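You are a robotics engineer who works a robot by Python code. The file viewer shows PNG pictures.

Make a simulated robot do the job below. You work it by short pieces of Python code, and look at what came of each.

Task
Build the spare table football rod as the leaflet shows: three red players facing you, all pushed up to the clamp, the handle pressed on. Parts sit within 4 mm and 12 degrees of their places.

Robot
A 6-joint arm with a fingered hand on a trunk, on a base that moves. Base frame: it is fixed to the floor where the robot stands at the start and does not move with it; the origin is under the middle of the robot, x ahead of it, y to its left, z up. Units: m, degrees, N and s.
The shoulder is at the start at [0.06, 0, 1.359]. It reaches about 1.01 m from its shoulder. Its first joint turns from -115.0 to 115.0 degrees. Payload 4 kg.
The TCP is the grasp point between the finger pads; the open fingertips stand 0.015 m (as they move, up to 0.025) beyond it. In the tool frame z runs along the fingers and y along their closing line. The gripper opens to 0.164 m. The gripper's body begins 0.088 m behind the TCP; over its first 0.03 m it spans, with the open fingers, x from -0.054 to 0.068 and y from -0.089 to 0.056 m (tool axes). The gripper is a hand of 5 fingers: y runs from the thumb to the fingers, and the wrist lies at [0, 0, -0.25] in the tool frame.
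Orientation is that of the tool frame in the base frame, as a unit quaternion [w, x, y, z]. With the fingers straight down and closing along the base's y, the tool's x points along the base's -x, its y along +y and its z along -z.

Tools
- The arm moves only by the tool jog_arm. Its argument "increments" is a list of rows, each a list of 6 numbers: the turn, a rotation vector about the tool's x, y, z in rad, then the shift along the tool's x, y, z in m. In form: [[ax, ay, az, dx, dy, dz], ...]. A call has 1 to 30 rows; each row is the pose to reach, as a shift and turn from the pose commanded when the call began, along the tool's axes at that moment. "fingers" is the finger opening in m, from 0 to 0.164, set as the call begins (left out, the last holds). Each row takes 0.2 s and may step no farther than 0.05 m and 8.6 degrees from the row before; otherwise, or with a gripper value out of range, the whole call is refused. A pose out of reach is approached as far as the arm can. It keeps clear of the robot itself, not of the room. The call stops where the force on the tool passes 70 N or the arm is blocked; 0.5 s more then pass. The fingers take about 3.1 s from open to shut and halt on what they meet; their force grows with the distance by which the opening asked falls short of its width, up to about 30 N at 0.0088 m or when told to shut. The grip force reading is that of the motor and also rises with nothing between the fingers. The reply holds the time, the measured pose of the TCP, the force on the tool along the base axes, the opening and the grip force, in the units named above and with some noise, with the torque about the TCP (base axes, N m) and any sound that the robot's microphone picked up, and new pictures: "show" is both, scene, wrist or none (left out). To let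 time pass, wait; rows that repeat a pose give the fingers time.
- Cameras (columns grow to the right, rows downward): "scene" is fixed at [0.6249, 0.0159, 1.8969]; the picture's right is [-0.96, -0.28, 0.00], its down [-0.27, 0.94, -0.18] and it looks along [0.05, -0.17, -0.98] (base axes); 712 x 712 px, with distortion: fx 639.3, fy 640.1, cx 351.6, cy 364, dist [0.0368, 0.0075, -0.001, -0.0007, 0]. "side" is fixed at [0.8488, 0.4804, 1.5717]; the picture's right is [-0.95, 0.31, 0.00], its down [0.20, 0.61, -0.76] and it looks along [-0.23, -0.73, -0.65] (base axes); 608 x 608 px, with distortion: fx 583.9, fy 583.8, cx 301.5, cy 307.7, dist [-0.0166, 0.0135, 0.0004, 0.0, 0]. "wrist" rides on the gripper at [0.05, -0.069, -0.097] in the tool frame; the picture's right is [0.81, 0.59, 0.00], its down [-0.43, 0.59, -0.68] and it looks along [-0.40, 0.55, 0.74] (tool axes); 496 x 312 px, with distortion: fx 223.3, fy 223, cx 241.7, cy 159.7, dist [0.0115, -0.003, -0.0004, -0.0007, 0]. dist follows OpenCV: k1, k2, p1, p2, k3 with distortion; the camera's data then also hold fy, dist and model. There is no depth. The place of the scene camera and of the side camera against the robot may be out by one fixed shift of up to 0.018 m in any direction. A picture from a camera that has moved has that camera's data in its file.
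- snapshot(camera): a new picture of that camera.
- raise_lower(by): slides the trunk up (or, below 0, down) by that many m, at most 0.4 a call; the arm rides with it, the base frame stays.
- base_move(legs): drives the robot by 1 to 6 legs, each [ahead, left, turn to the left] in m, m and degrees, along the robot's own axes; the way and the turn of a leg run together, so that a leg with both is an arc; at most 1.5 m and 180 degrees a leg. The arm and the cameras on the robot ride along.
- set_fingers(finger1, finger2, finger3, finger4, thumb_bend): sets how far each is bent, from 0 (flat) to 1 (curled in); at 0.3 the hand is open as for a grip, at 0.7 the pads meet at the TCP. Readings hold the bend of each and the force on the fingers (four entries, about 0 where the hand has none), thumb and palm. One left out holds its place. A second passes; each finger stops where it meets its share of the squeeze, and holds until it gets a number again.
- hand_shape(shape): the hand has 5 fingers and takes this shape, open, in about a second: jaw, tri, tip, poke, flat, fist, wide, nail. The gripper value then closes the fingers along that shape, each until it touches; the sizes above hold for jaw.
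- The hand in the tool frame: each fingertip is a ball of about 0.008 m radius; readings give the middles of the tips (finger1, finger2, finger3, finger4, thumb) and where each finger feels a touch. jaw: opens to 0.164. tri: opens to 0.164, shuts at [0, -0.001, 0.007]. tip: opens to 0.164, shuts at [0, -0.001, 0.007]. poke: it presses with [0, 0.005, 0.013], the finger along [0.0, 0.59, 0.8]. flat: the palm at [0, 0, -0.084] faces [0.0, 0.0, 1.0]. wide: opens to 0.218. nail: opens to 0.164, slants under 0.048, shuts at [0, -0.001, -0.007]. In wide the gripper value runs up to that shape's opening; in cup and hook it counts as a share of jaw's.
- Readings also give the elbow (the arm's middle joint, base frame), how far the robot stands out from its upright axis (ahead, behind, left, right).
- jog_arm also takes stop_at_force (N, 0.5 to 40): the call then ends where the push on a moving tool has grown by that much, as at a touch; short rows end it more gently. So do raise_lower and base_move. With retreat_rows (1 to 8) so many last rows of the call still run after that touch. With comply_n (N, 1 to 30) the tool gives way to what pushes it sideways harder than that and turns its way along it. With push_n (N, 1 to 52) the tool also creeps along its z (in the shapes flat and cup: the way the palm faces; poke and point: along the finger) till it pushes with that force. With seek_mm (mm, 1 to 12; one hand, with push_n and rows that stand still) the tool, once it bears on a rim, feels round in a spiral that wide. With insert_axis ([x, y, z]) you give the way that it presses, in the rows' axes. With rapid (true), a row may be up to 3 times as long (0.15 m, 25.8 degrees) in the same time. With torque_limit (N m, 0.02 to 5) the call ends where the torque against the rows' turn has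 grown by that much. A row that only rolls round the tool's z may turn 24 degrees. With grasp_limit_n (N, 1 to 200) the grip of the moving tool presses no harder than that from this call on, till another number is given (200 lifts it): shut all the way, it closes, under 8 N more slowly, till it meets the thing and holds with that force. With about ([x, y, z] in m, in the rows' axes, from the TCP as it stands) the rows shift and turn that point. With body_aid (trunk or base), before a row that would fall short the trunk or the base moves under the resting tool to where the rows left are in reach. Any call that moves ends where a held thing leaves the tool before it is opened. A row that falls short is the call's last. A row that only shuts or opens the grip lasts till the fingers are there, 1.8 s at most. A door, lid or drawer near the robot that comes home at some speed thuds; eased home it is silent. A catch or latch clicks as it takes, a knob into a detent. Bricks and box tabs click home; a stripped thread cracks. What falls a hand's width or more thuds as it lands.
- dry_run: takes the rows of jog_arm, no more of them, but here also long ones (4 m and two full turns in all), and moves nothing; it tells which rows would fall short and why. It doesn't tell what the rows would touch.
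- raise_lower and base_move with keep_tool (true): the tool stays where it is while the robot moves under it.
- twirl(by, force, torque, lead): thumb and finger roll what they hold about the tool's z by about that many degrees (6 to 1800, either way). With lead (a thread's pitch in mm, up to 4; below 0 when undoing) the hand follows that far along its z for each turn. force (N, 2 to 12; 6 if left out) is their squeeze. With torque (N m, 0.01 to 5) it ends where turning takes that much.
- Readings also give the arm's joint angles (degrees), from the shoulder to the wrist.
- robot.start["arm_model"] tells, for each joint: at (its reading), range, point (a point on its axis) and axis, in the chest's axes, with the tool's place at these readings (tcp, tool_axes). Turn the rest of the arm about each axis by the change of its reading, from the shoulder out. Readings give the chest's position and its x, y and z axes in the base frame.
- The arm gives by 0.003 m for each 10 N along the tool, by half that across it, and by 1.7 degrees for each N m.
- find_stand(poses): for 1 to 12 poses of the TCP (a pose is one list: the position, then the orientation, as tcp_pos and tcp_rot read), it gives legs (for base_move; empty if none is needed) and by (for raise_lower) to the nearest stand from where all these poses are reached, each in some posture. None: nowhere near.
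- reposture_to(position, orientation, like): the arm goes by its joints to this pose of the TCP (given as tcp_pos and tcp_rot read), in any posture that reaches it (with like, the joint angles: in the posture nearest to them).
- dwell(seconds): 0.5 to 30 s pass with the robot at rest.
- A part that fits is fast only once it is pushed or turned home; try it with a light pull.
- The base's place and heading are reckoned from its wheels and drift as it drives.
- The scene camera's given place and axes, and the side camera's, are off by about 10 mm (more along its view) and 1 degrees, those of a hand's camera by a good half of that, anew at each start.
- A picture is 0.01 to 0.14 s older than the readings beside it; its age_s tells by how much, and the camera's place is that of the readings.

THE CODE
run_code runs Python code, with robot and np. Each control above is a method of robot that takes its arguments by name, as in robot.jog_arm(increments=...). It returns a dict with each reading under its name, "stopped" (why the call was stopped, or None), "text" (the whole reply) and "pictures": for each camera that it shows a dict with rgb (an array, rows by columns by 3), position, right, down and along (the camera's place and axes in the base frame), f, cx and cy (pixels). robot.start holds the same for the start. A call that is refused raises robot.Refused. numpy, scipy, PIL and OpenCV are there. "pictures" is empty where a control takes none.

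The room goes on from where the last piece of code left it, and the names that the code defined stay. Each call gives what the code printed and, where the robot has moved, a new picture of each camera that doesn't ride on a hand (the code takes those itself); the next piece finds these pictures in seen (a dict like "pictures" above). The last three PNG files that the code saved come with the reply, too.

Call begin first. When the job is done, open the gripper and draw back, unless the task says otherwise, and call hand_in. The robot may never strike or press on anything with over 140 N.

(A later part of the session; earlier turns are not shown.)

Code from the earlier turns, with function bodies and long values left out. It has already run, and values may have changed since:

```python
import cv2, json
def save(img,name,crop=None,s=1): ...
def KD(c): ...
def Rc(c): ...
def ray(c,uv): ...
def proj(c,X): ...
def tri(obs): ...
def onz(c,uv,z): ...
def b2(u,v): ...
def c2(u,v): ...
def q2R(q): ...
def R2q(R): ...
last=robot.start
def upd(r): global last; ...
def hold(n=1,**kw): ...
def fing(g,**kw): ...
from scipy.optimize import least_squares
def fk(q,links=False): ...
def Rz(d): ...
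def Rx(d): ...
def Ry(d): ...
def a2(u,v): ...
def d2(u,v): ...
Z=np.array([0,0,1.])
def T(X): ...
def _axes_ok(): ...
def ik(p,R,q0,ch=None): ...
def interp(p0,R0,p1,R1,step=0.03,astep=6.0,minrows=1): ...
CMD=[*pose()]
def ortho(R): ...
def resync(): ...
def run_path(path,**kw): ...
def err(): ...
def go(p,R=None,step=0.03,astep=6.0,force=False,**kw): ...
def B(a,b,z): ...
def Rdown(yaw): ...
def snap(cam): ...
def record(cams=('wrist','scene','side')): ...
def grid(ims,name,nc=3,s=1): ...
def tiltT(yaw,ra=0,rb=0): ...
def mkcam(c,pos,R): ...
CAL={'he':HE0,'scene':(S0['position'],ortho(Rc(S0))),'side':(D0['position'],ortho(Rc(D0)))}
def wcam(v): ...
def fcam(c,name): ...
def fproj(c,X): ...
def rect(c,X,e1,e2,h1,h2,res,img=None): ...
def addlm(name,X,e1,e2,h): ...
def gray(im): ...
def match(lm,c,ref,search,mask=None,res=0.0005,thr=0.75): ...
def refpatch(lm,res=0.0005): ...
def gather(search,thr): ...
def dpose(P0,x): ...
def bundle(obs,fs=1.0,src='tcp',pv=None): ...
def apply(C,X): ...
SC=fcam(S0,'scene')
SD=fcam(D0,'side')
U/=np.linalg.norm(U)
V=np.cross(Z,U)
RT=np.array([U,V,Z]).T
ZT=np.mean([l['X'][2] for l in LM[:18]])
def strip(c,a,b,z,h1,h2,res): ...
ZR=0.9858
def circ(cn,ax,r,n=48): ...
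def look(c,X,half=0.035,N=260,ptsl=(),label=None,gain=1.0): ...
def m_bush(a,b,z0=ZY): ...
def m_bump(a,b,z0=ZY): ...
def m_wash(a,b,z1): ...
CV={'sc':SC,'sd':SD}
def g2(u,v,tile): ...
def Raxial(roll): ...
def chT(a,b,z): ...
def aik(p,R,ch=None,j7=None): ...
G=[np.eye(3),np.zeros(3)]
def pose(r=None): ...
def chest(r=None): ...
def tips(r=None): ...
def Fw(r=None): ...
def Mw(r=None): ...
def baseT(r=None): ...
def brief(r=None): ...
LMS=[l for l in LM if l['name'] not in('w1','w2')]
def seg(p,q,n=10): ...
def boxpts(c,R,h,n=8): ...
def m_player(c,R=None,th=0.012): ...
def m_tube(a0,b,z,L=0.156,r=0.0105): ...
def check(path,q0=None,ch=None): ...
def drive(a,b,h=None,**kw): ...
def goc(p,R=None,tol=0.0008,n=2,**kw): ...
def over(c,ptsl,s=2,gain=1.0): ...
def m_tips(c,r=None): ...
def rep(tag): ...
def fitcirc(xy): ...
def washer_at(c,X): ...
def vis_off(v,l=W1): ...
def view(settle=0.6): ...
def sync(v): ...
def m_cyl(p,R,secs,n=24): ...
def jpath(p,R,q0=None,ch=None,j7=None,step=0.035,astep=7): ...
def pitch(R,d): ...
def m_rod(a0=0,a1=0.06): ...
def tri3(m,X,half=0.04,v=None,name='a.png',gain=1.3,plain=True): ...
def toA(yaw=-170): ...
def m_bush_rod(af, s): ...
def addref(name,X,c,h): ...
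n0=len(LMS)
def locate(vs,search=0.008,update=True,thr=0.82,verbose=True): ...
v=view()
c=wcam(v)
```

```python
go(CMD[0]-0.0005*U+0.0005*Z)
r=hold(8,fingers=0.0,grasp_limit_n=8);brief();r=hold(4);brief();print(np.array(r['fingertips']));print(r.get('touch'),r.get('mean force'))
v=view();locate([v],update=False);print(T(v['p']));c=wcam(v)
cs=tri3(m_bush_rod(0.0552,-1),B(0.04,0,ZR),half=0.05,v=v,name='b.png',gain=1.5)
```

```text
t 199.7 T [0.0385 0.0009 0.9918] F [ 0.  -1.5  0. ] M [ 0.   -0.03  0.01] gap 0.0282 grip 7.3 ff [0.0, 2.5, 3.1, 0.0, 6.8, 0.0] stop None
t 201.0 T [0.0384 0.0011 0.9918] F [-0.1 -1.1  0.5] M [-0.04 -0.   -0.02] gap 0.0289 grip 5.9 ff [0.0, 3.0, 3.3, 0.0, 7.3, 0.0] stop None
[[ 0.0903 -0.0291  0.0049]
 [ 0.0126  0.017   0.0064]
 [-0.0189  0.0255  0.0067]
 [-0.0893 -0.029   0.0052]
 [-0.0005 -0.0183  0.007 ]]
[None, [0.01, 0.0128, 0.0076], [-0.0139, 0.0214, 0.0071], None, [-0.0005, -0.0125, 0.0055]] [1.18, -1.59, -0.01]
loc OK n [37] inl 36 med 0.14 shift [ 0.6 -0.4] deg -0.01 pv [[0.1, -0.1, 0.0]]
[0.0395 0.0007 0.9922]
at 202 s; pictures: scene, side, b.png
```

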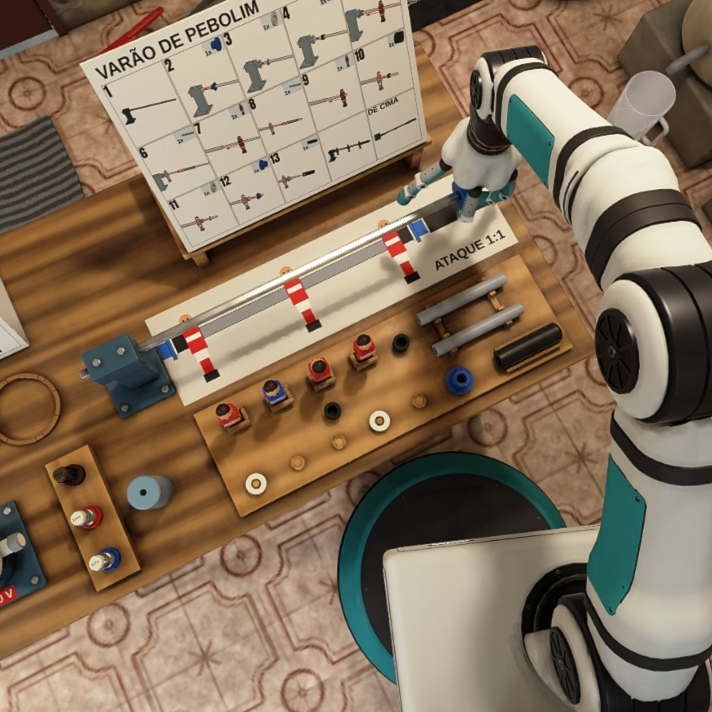

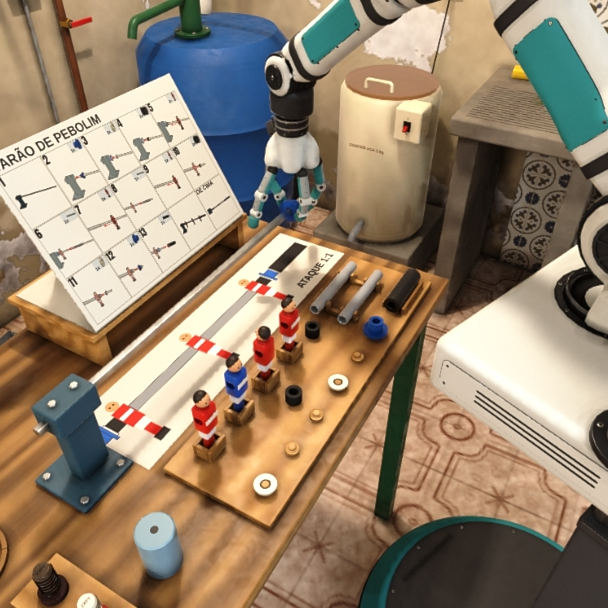

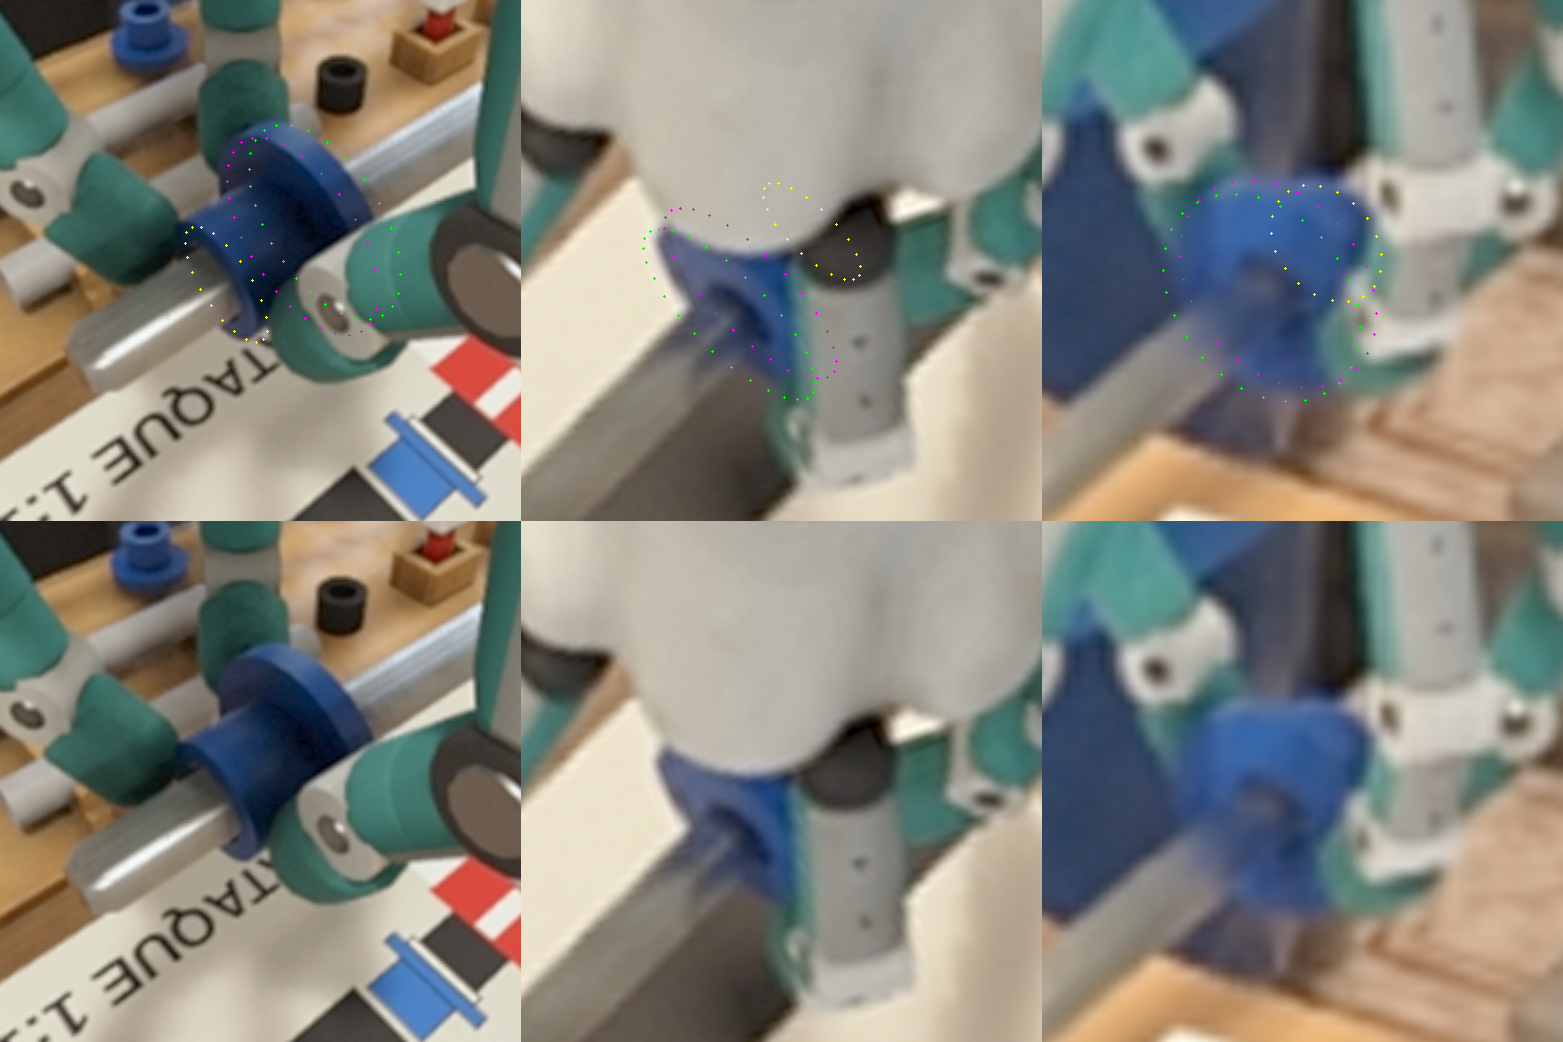

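```python
go(CMD[0]-0.0005*V)
r=hold(4,fingers=0.0,grasp_limit_n=10);brief();print(np.array(r['fingertips']))
for a in [0.02,0.0,-0.012,-0.035]:
    r=go(B(a,T(CMD[0])[1],CMD[0][2]),step=0.003,stop_at_force=6);brief()
    if r['stopped']: break
print(np.array(last['fingertips']),last.get('touch'))
v=view();locate([v],update=False);print(T(v['p']));c=wcam(v)
def m_bush_tool(v,cn,ax):  # cn: neck end centre in tool; ax: from the neck end to the flange
    ax=np.array(ax,float);ax/=np.linalg.norm(ax);p=v['p']+v['R']@cn;d=v['R']@ax
    return [circ(p+d*.024,d,.022,28),circ(p+d*.018,d,.022,28),circ(p,d,.0125,20),circ(p,d,.0078,16)]
cs=tri3(m_bush_tool(v,np.array([0.0105,0,0.0065]),[-1,0,0]),v['p']-0.006*Z,half=0.04,v=v,name='b.png',gain=1.5)
```

```text
t 203.0 T [ 0.0387 -0.0003  0.9928] F [ 0.3 -1.   0.1] M [0.05 0.02 0.04] gap 0.0279 grip 7.0 ff [0.0, 4.0, 3.6, 0.0, 7.4, 0.0] stop None
[[ 0.0899 -0.0291  0.0049]
 [ 0.0126  0.017   0.0064]
 [-0.0186  0.0257  0.0071]
 [-0.0886 -0.0293  0.0052]
 [ 0.0001 -0.017   0.0075]]
t 204.8 T [0.0202 0.0011 0.9931] F [ 0.3 -1.3  0.2] M [0.03 0.   0.  ] gap 0.0274 grip 6.9 ff [0.0, 3.7, 4.0, 0.0, 7.5, 0.0] stop None
t 206.7 T [-0.0007  0.      0.9927] F [ 0.2 -1.8 -0.8] M [ 0.01 -0.01  0.02] gap 0.0274 grip 6.9 ff [0.1, 3.8, 4.2, 0.1, 7.7, 0.1] stop None
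t 208.2 T [-0.0128 -0.0003  0.9913] F [ 0.3  1.2 -0.3] M [-0.02  0.02 -0.01] gap 0.0274 grip 6.8 ff [0.1, 4.2, 4.2, 0.0, 7.3, 0.0] stop None
t 210.5 T [-0.0353  0.0024  0.9942] F [-0.4  0.6  0.4] M [0.01 0.02 0.  ] gap 0.0274 grip 6.6 ff [0.0, 4.2, 4.3, 0.0, 7.2, 0.0] stop None
[[ 0.0888 -0.0291  0.0048]
 [ 0.0126  0.017   0.0064]
 [-0.0186  0.0257  0.0071]
 [-0.0886 -0.0293  0.0052]
 [ 0.0001 -0.017   0.0075]] [None, [0.0102, 0.0129, 0.0067], [-0.0134, 0.0219, 0.0073], None, [0.0005, -0.0121, 0.0065]]
loc OK n [27] inl 23 med 0.16 shift [ 0.5 -0.4] deg -0.01 pv [[0.1, -0.0, -1.8]]
[-0.0347  0.0015  0.9921]
at 211 s; pictures: scene, side, b.png
```

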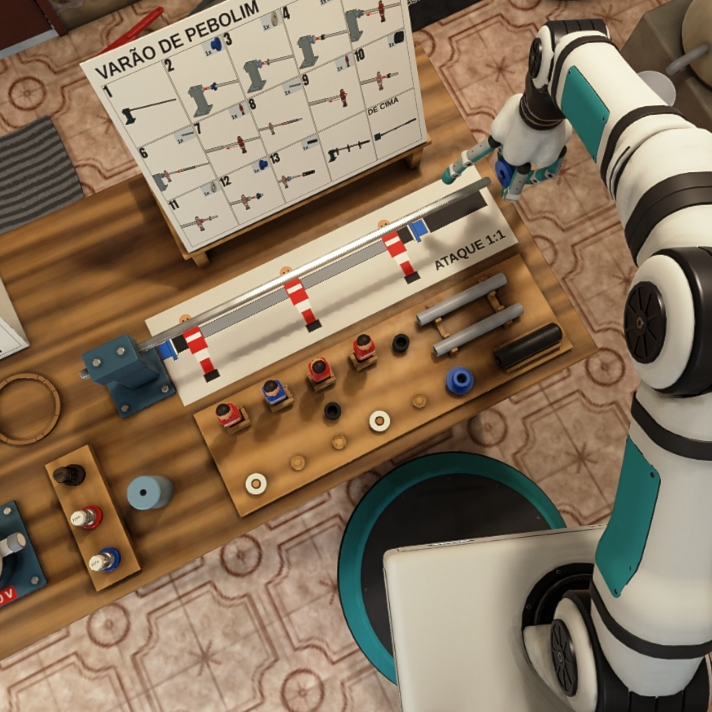

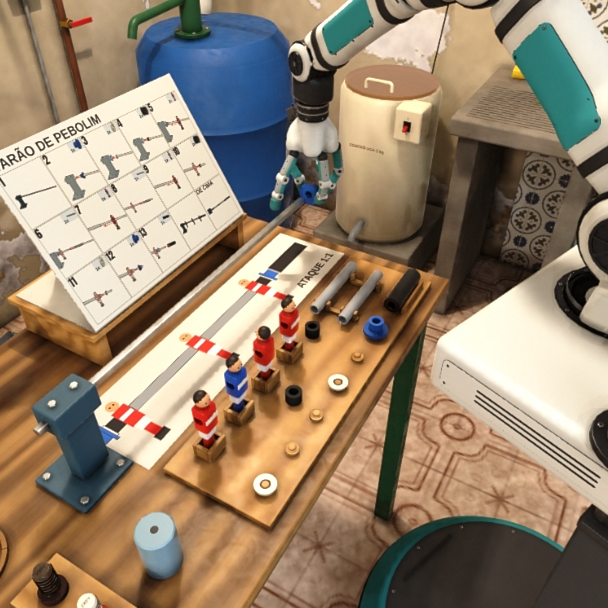

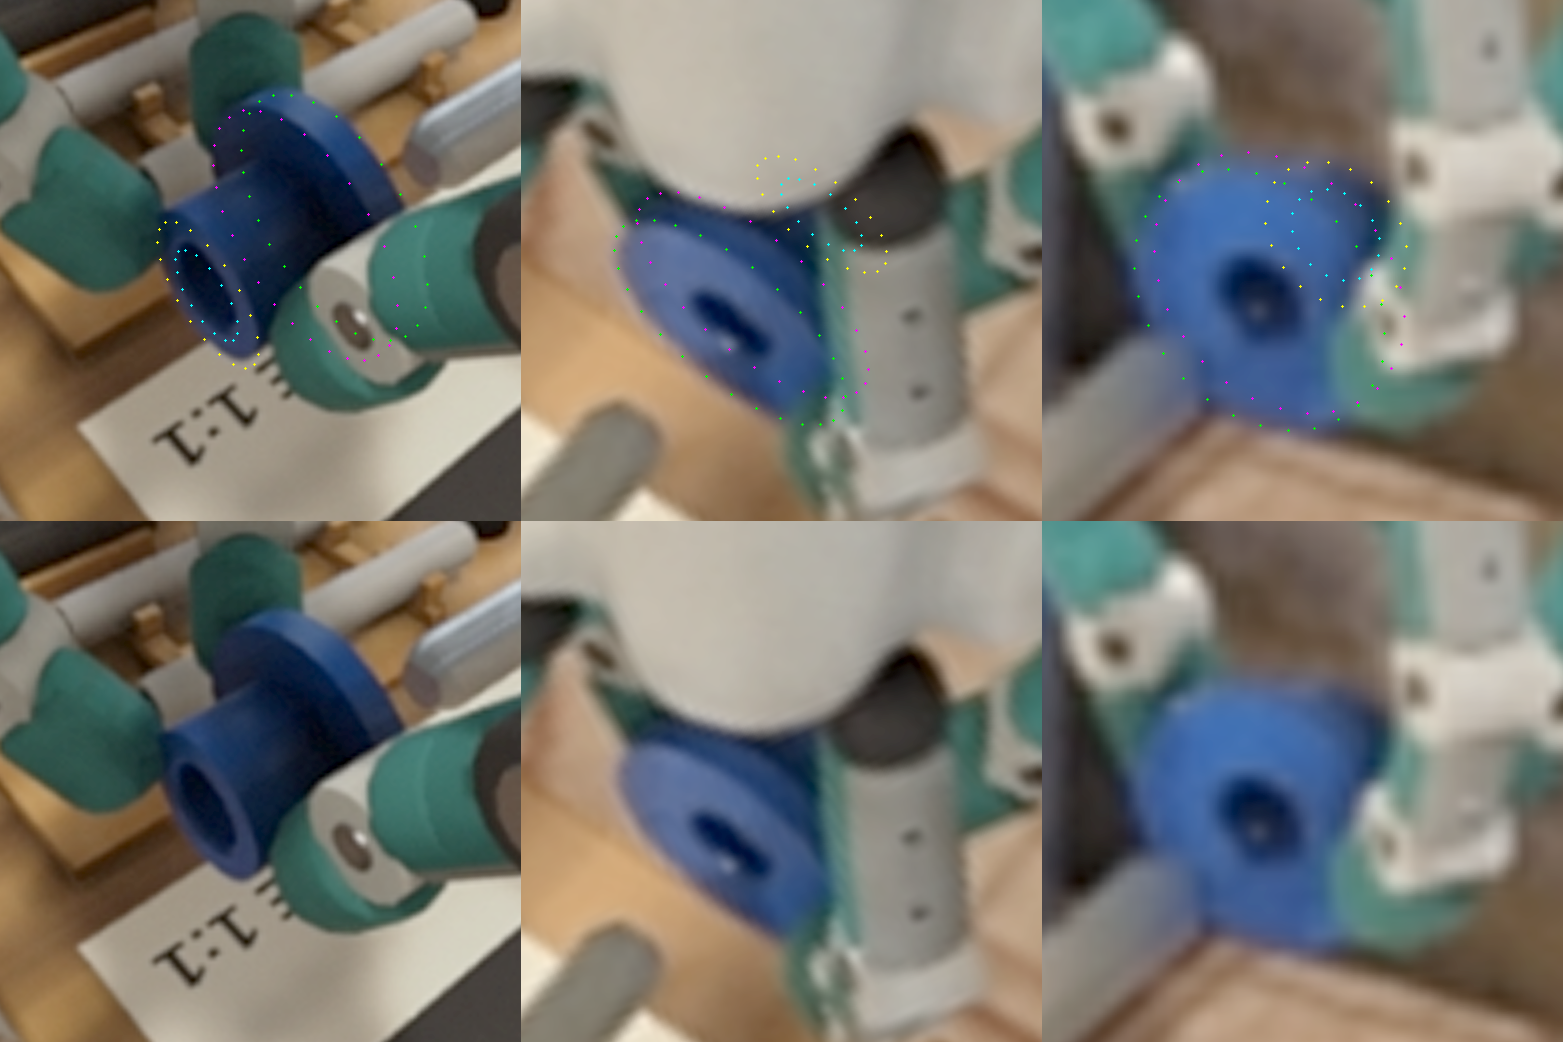

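```python
go(B(-0.04,0.02,1.06))
go(B(-0.04,0.02,1.06),Rdown(-270));go(B(-0.04,0.02,1.06),Rdown(-180));brief()
v=view();locate([v]);sync(v)
OFF=np.array([0.0098,0.0005,0.0065]);Rt=Rdown(-180)
go(B(-0.02,0,ZR+0.04)-Rt@OFF,Rt);go(B(-0.02,0,ZR)-Rt@OFF,Rt,step=0.012);brief()
v=view();print(T(v['p']+v['R']@OFF));locate([v],update=False);print(T(v['p']+v['R']@OFF))
cs=tri3(m_bush_tool(v,OFF,[-1,0,0])+m_rod(),B(-0.015,0,ZR),half=0.04,v=v,name='b.png',gain=1.5)
```

```text
t 219.1 T [-0.0406  0.0194  1.0599] F [ 0.7 -0.5 -0.5] M [0.01 0.02 0.  ] gap 0.0291 grip 7.4 ff [0.0, 4.3, 3.6, 0.0, 6.4, 0.0] stop None
loc OK n [6] inl 6 med 0.21 shift [0.1 0.3] deg 0.09 pv [[0.0, 0.0, -0.7]]
t 221.9 T [-0.0291 -0.0006  0.9937] F [0.  0.4 0.5] M [ 0.04 -0.03  0.02] gap 0.0292 grip 6.9 ff [0.0, 4.2, 3.7, 0.0, 6.3, 0.0] stop None
[-0.0191 -0.001   0.9872]
loc OK n [5] inl 4 med 0.27 shift [-0.1 -0.7] deg 0.35 pv [[-0.0, -0.1, -1.4]]
[-0.0192 -0.0017  0.9857]
at 222 s; pictures: scene, side, b.png
```

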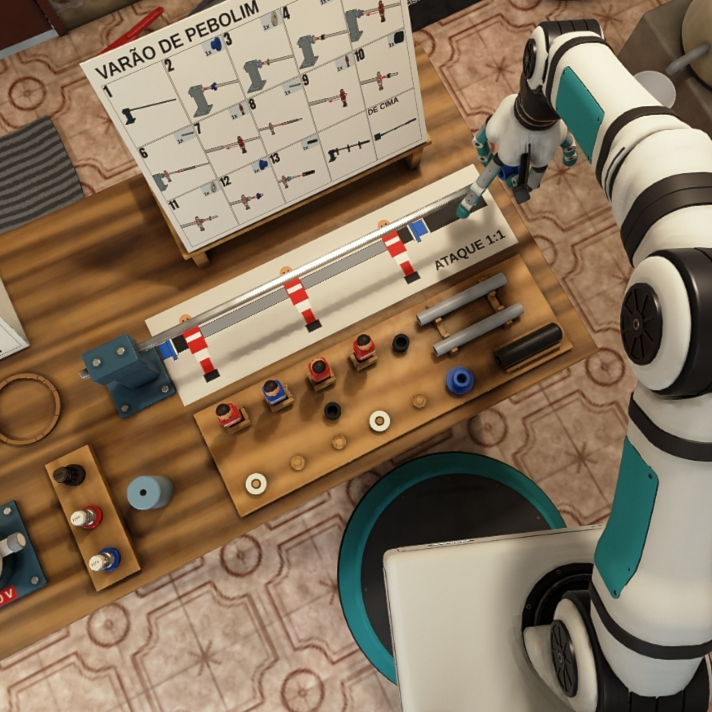

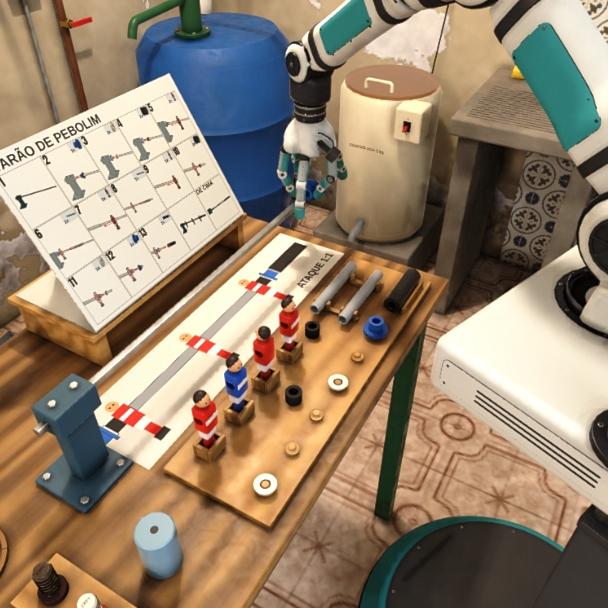

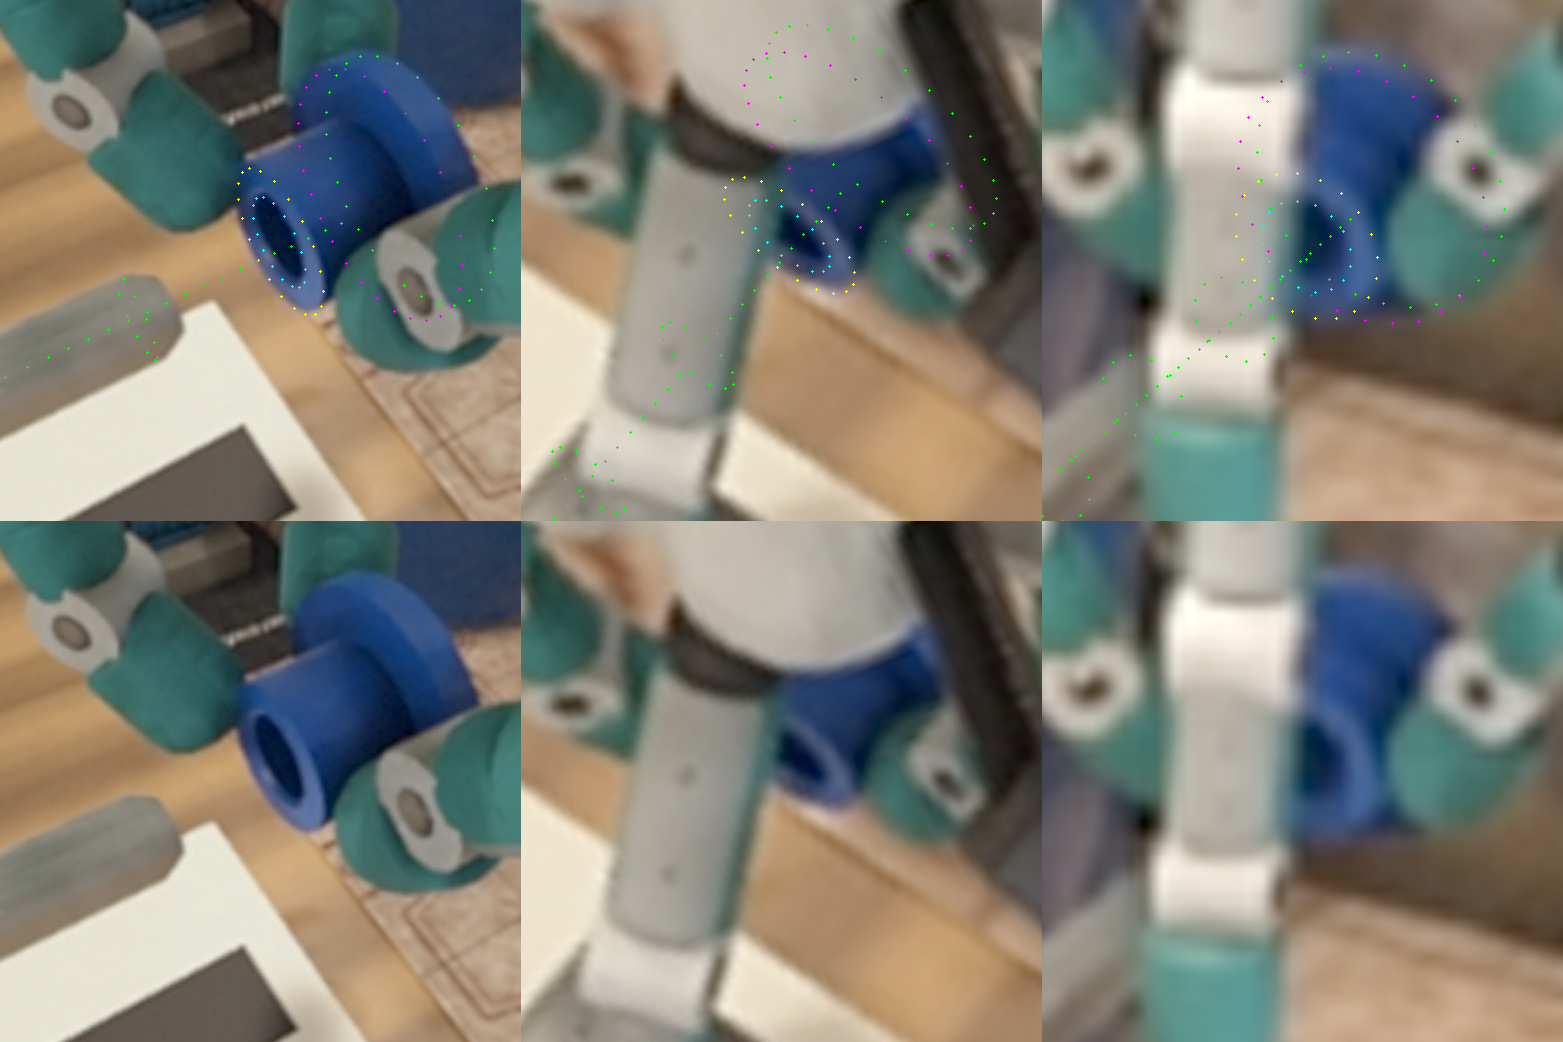

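```python
sync(v)
go(B(-0.007,0.0003,ZR)-Rt@OFF,Rt,step=0.005)
v=view();print(T(v['p']+v['R']@OFF));locate([v],update=False);print(T(v['p']+v['R']@OFF))
for a in [0.003,0.012,0.028,0.05]:
    r=go(B(a,0.0003,ZR)-Rt@OFF,Rt,step=0.002,stop_at_force=3);brief()
    if r['stopped']: break
v=view();locate([v],update=False);print(T(v['p']+v['R']@OFF))
cs=tri3(m_bush_tool(v,OFF,[-1,0,0])+m_rod(),v['p']-0.006*Z,half=0.04,v=v,name='b.png',gain=1.5,plain=False)
```

```text
[-0.0072 -0.0007  0.9881]
loc OK n [4] inl 3 med 0.23 shift [-0.   0.2] deg 0.59 pv [[-0.0, 0.0, -0.8]]
[-0.0072 -0.0003  0.9873]
t 225.5 T [-0.0079  0.0003  0.9937] F [-0.  -0.5 -0.2] M [-0.01 -0.01  0.01] gap 0.029 grip 6.7 ff [0.1, 4.5, 3.6, 0.0, 6.3, 0.1] stop None
t 227.0 T [0.0004 0.0013 0.9935] F [-0.5 -0.3 -1.7] M [ 0.04 -0.    0.  ] gap 0.0283 grip 6.7 ff [0.1, 3.9, 3.3, 0.0, 7.1, 0.0] stop None
t 229.1 T [0.0172 0.0023 0.9933] F [-1.6  1.5 -2. ] M [-0.01 -0.01  0.  ] gap 0.028 grip 10.0 ff [0.0, 4.8, 4.5, 0.0, 9.8, 0.0] stop None
t 231.6 T [0.0399 0.0013 0.9918] F [-1.2  2.3 -0.9] M [ 0.01 -0.02 -0.05] gap 0.0284 grip 9.6 ff [0.1, 5.2, 4.8, 0.1, 10.3, 0.1] stop None
loc OK n [14] inl 12 med 0.25 shift [0.4 0.1] deg -0.05 pv [[0.0, 0.0, 0.1]]
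[0.0499 0.0005 0.9856]
at 232 s; pictures: scene, side, b.png
```

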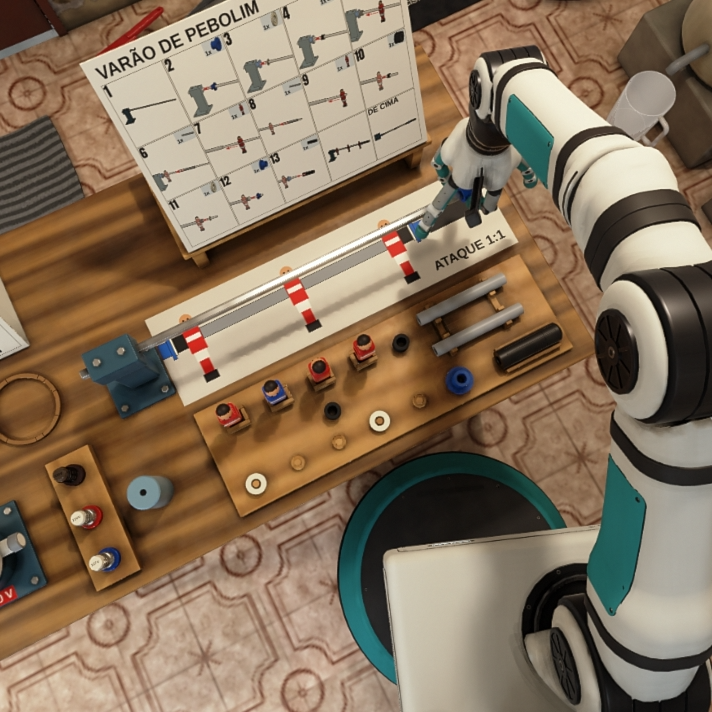

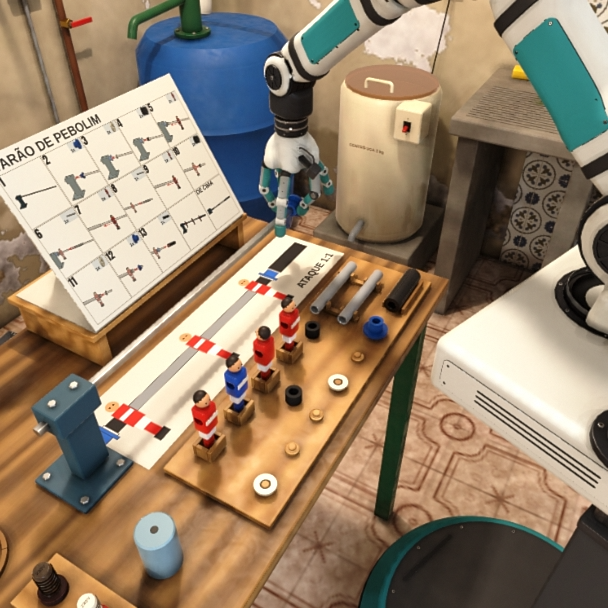

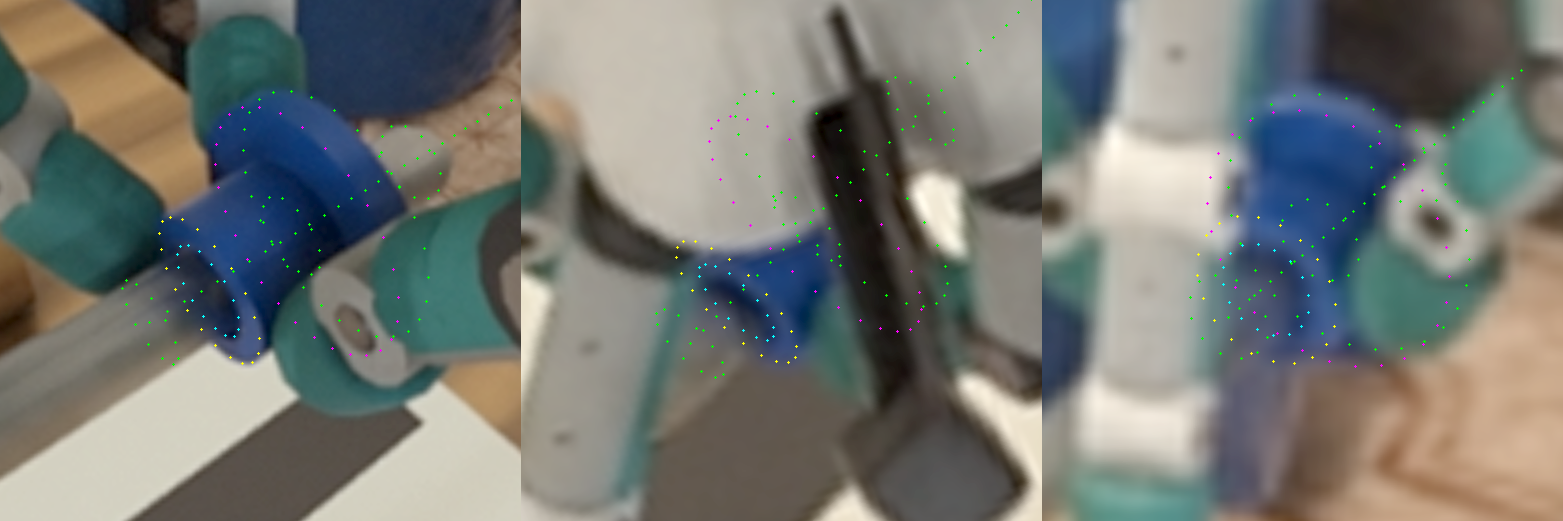

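```python
def meanF(t=0.5):
    r=upd(robot.dwell(seconds=t));f=r.get('mean force',r['ft_force']);return RT.T@G[0]@np.array(f)
def ease(k=0.00025,dead=0.8,mx=0.0012):
    f=meanF();d=np.clip(k*f*(np.abs(f)>dead),-mx,mx);d[0]=0;return RT@d,f
def slide(a_end,leg=0.04,stop=6,step=0.005,k=0.00025):
    while T(CMD[0])[0]<a_end-1e-4:
        d,f=ease(k);a=T(CMD[0])[0];da=min(leg,a_end-a)
        r=go(CMD[0]+d+da*U,step=step,stop_at_force=stop)
        print('cmd',T(CMD[0]),'read',T(pose()[0]),'F0',f.round(1),'F',Fw().round(1),r['finger forces'])
        if r['stopped']: return False
    return True
slide(0.44);print(np.array([T(t) for t in tips()]))
v=view();locate([v],update=False);print(T(v['p']+v['R']@OFF));save(v['wrist']['rgb'],'a.png',None,2)
```

```text
cmd [0.0802 0.0014 0.9921] read [0.0795 0.0028 0.9932] F0 [-1.   2.5 -0.8] F [-0.   1.8 -1.2] [0.0, 5.8, 4.6, 0.0, 10.0, 0.0]
cmd [0.1202 0.0019 0.9917] read [0.1199 0.0017 0.9924] F0 [-0.5  2.  -1.7] F [-0.5  2.7 -0.1] [0.0, 4.6, 3.1, 0.0, 8.2, 0.0]
cmd [0.1602 0.0024 0.9917] read [0.1594 0.0026 0.9918] F0 [-0.8  1.8 -0.1] F [-1.5  2.1 -2.6] [0.1, 5.4, 4.1, 0.1, 9.7, 0.0]
cmd [0.2002 0.003  0.9911] read [0.1997 0.0025 0.993 ] F0 [-1.4  2.7 -2.4] F [-1.2  3.2 -1.9] [0.0, 5.7, 4.2, 0.0, 11.4, 0.0]
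cmd [0.2402 0.0041 0.9911] read [0.2393 0.0019 0.9922] F0 [-1.5  4.2 -0.7] F [-1.4  2.5 -0.9] [0.1, 6.2, 4.0, 0.1, 10.8, 0.0]
cmd [0.2802 0.0049 0.9911] read [0.2809 0.0026 0.9931] F0 [-0.5  3.5 -0.4] F [-1.   1.3 -0.3] [0.0, 5.5, 3.3, 0.0, 8.4, 0.0]
cmd [0.3202 0.0053 0.9907] read [0.3203 0.0022 0.9925] F0 [-1.2  1.3 -1.4] F [-1.4  2.5 -1.2] [0.0, 6.4, 4.2, 0.0, 10.0, 0.1]
cmd [0.3602 0.0056 0.9902] read [0.3592 0.0028 0.9936] F0 [-0.8  1.4 -1.9] F [-2.9  2.  -1.8] [0.0, 6.3, 4.9, 0.0, 10.4, 0.0]
cmd [0.4002 0.0063 0.9899] read [0.4005 0.0039 0.9931] F0 [-2.4  2.7 -1.4] F [-1.2  2.9 -0.1] [0.1, 7.2, 3.9, 0.1, 10.7, 0.0]
cmd [0.44   0.0069 0.9899] read [0.4391 0.0036 0.9917] F0 [-1.7  2.6  0. ] F [-1.6  0.6  1.7] [0.1, 7.4, 4.5, 0.0, 10.2, 0.0]
[[ 0.5275  0.0315  0.9865]
 [ 0.4518 -0.0133  0.9858]
 [ 0.419  -0.0206  0.9857]
 [ 0.3508  0.0339  0.9867]
 [ 0.4399  0.0202  0.9858]]
loc OK n [31] inl 29 med 0.1 shift [ 0.3 -1.1] deg -0.03 pv [[0.0, -0.1, 0.3]]
[0.4499 0.0015 0.9856]
at 260 s; pictures: scene, side, a.png
```

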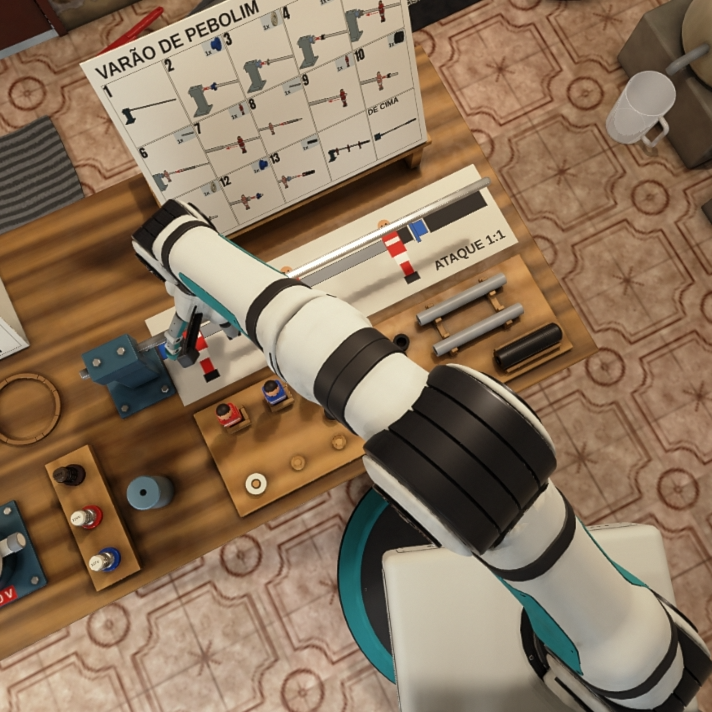

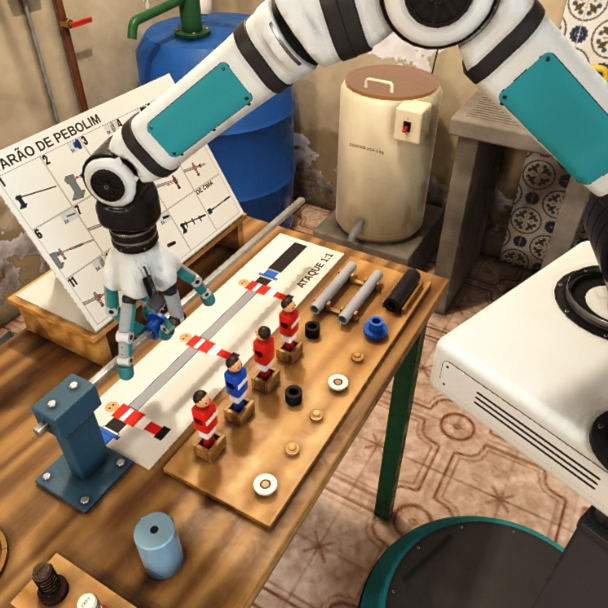

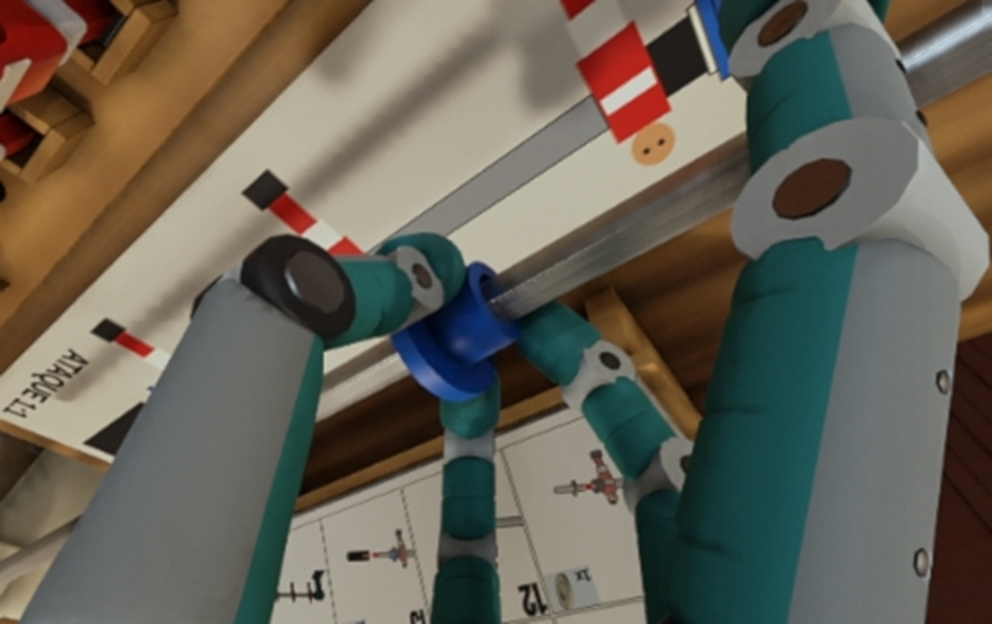

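```python
sync(v)
fing(0.07);brief()
go(CMD[0]+0.08*Z-0.02*U)
for th in [15,25,35,45,55]:
    print(th,[(a,aik(B(a,0,ZR+0.02),tiltT(-270,0,-th),j7=100)[0].round(0)[4:].tolist()) for a in [0.0,0.1,0.2,0.4,0.55]])
# clamp head
im=rect(SC,B(0.61,0,1.006),-U,V,250,200,0.00025).copy()
for k in range(0,501,40): im[:8,k]=255
im2,_=strip(SD,0.61,0,ZR,250,200,0.00025)
im3=rect(CV[5],B(0.61,0.025,0.99),-U,-Z,250,200,0.00025)
grid([im,im3],'a.png',2,1.5)
```

```text
t 262.9 T [0.4422 0.0034 0.992 ] F [0.8 0.1 0.1] M [-0.    0.01  0.03] gap 0.0701 grip 0.1 ff [0.0, 0.0, 0.0, 0.1, 0.1, 0.0] stop None
15 [(0.0, [15.0, 65.0, 56.0]), (0.1, [17.0, 58.0, 62.0]), (0.2, [19.0, 54.0, 69.0]), (0.4, [20.0, 49.0, 88.0]), (0.55, [18.0, 50.0, 104.0])]
25 [(0.0, [23.0, 73.0, 50.0]), (0.1, [26.0, 65.0, 54.0]), (0.2, [29.0, 59.0, 60.0]), (0.4, [33.0, 50.0, 75.0]), (0.55, [33.0, 47.0, 90.0])]
35 [(0.0, [29.0, 81.0, 47.0]), (0.1, [33.0, 72.0, 49.0]), (0.2, [38.0, 65.0, 52.0]), (0.4, [46.0, 54.0, 63.0]), (0.55, [48.0, 48.0, 75.0])]
45 [(0.0, [35.0, 90.0, 45.0]), (0.1, [40.0, 80.0, 45.0]), (0.2, [45.0, 72.0, 46.0]), (0.4, [56.0, 59.0, 53.0]), (0.55, [61.0, 51.0, 61.0])]
55 [(0.0, [42.0, 99.0, 45.0]), (0.1, [45.0, 88.0, 42.0]), (0.2, [51.0, 79.0, 42.0]), (0.4, [64.0, 66.0, 45.0]), (0.55, [73.0, 57.0, 50.0])]
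at 264 s; pictures: scene, side, a.png
```

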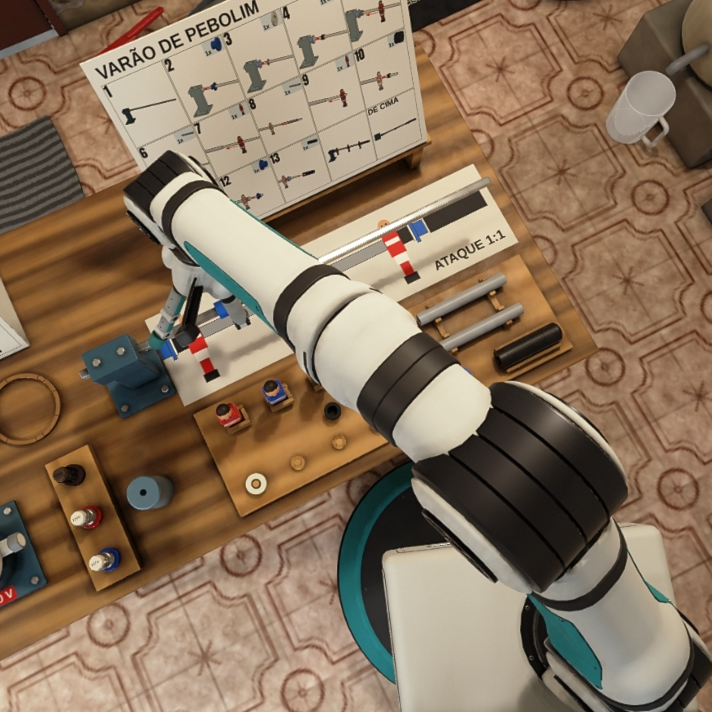

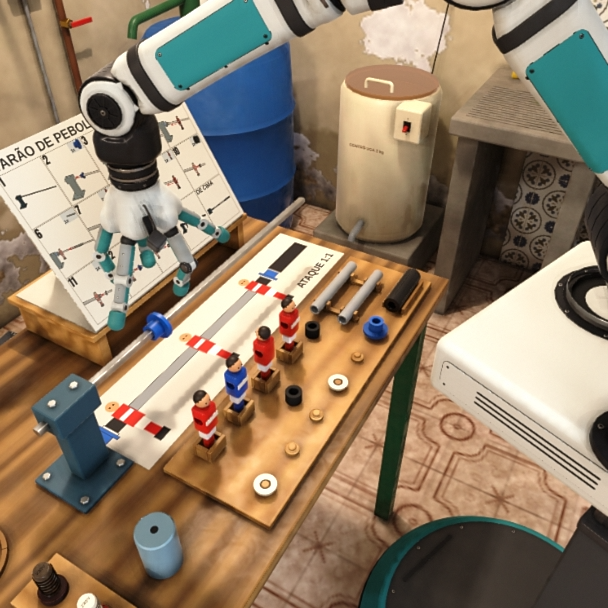

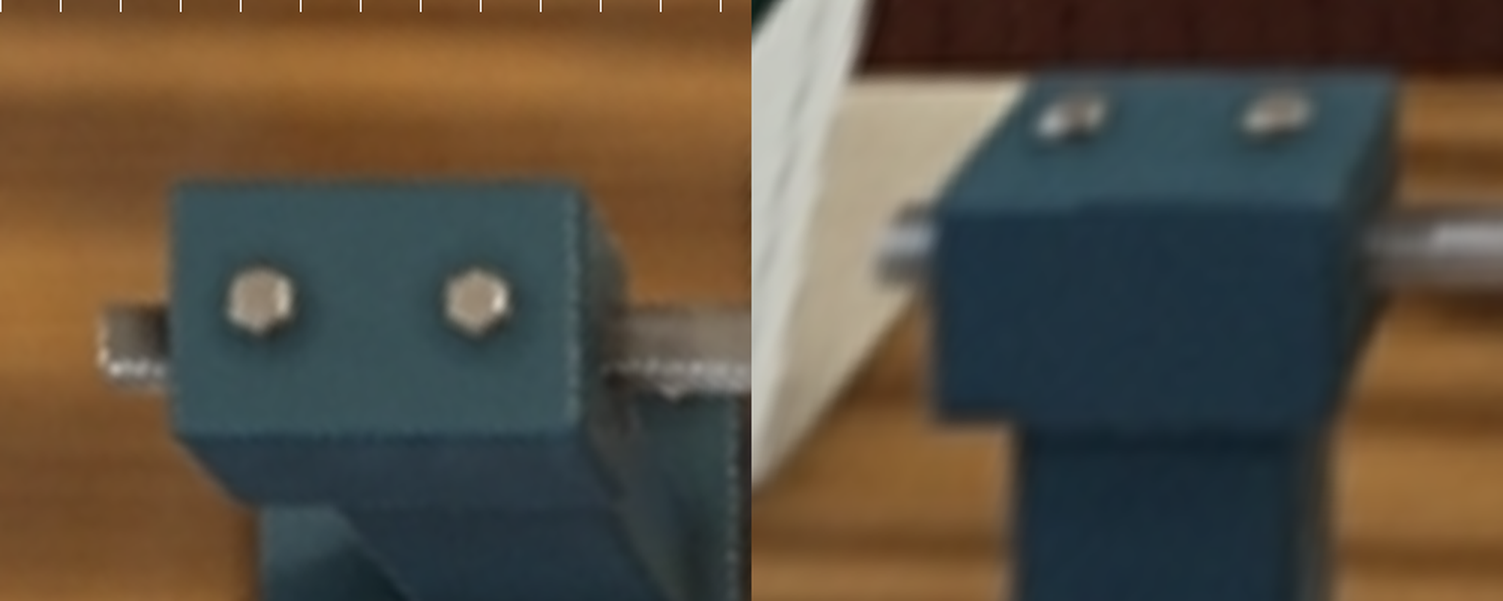

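```python
upd(robot.hand_shape(shape='jaw'));fing(0.049,grasp_limit_n=10)
ft=np.array(last['fingertips']);print(ft);FK=(ft[1]+ft[2])/2;print(FK)
def Rfork(th): return tiltT(-270,0,-th)
go(B(0.39,0,1.07),Rdown(-270));go(B(0.39,0,ZR+0.04)-Rfork(50)@FK,Rfork(50))
v=view();locate([v]);sync(v)
go(B(0.395,0.0003,ZR)-Rfork(50)@FK,Rfork(50),step=0.008,stop_at_force=4);brief()
v=view();locate([v],update=False);print(np.array([T(v['p']+v['R']@t) for t in last['fingertips']]))
save(over(wcam(v),m_rod(0.36,0.42),2),'a.png')
```

```text
[[ 0.0243 -0.0079  0.0035]
 [ 0.0153  0.0201  0.0036]
 [-0.0153  0.0213  0.0035]
 [-0.0241 -0.0088  0.0042]
 [ 0.0007 -0.0302  0.006 ]]
[0.     0.0207 0.0036]
loc OK n [8] inl 7 med 0.14 shift [ 0.9 -2. ] deg 0.03 pv [[0.0, -0.1, 0.4]]
t 275.9 T [0.4061 0.0017 1.0025] F [-0.8  0.   0.4] M [-0.04 -0.    0.  ] gap 0.0501 grip 0.0 ff [0.1, 0.0, 0.0, 0.0, 0.0, 0.1] stop None
loc OK n [9] inl 9 med 0.15 shift [-0.1 -0.1] deg 0.0 pv [[-0.0, -0.0, 0.2]]
[[ 0.418  -0.029   1.0061]
 [ 0.3934 -0.0171  0.9799]
 [ 0.3932  0.0211  0.9786]
 [ 0.4175  0.0332  1.0064]
 [ 0.4313  0.002   1.0242]]
at 277 s; pictures: scene, side, a.png
```

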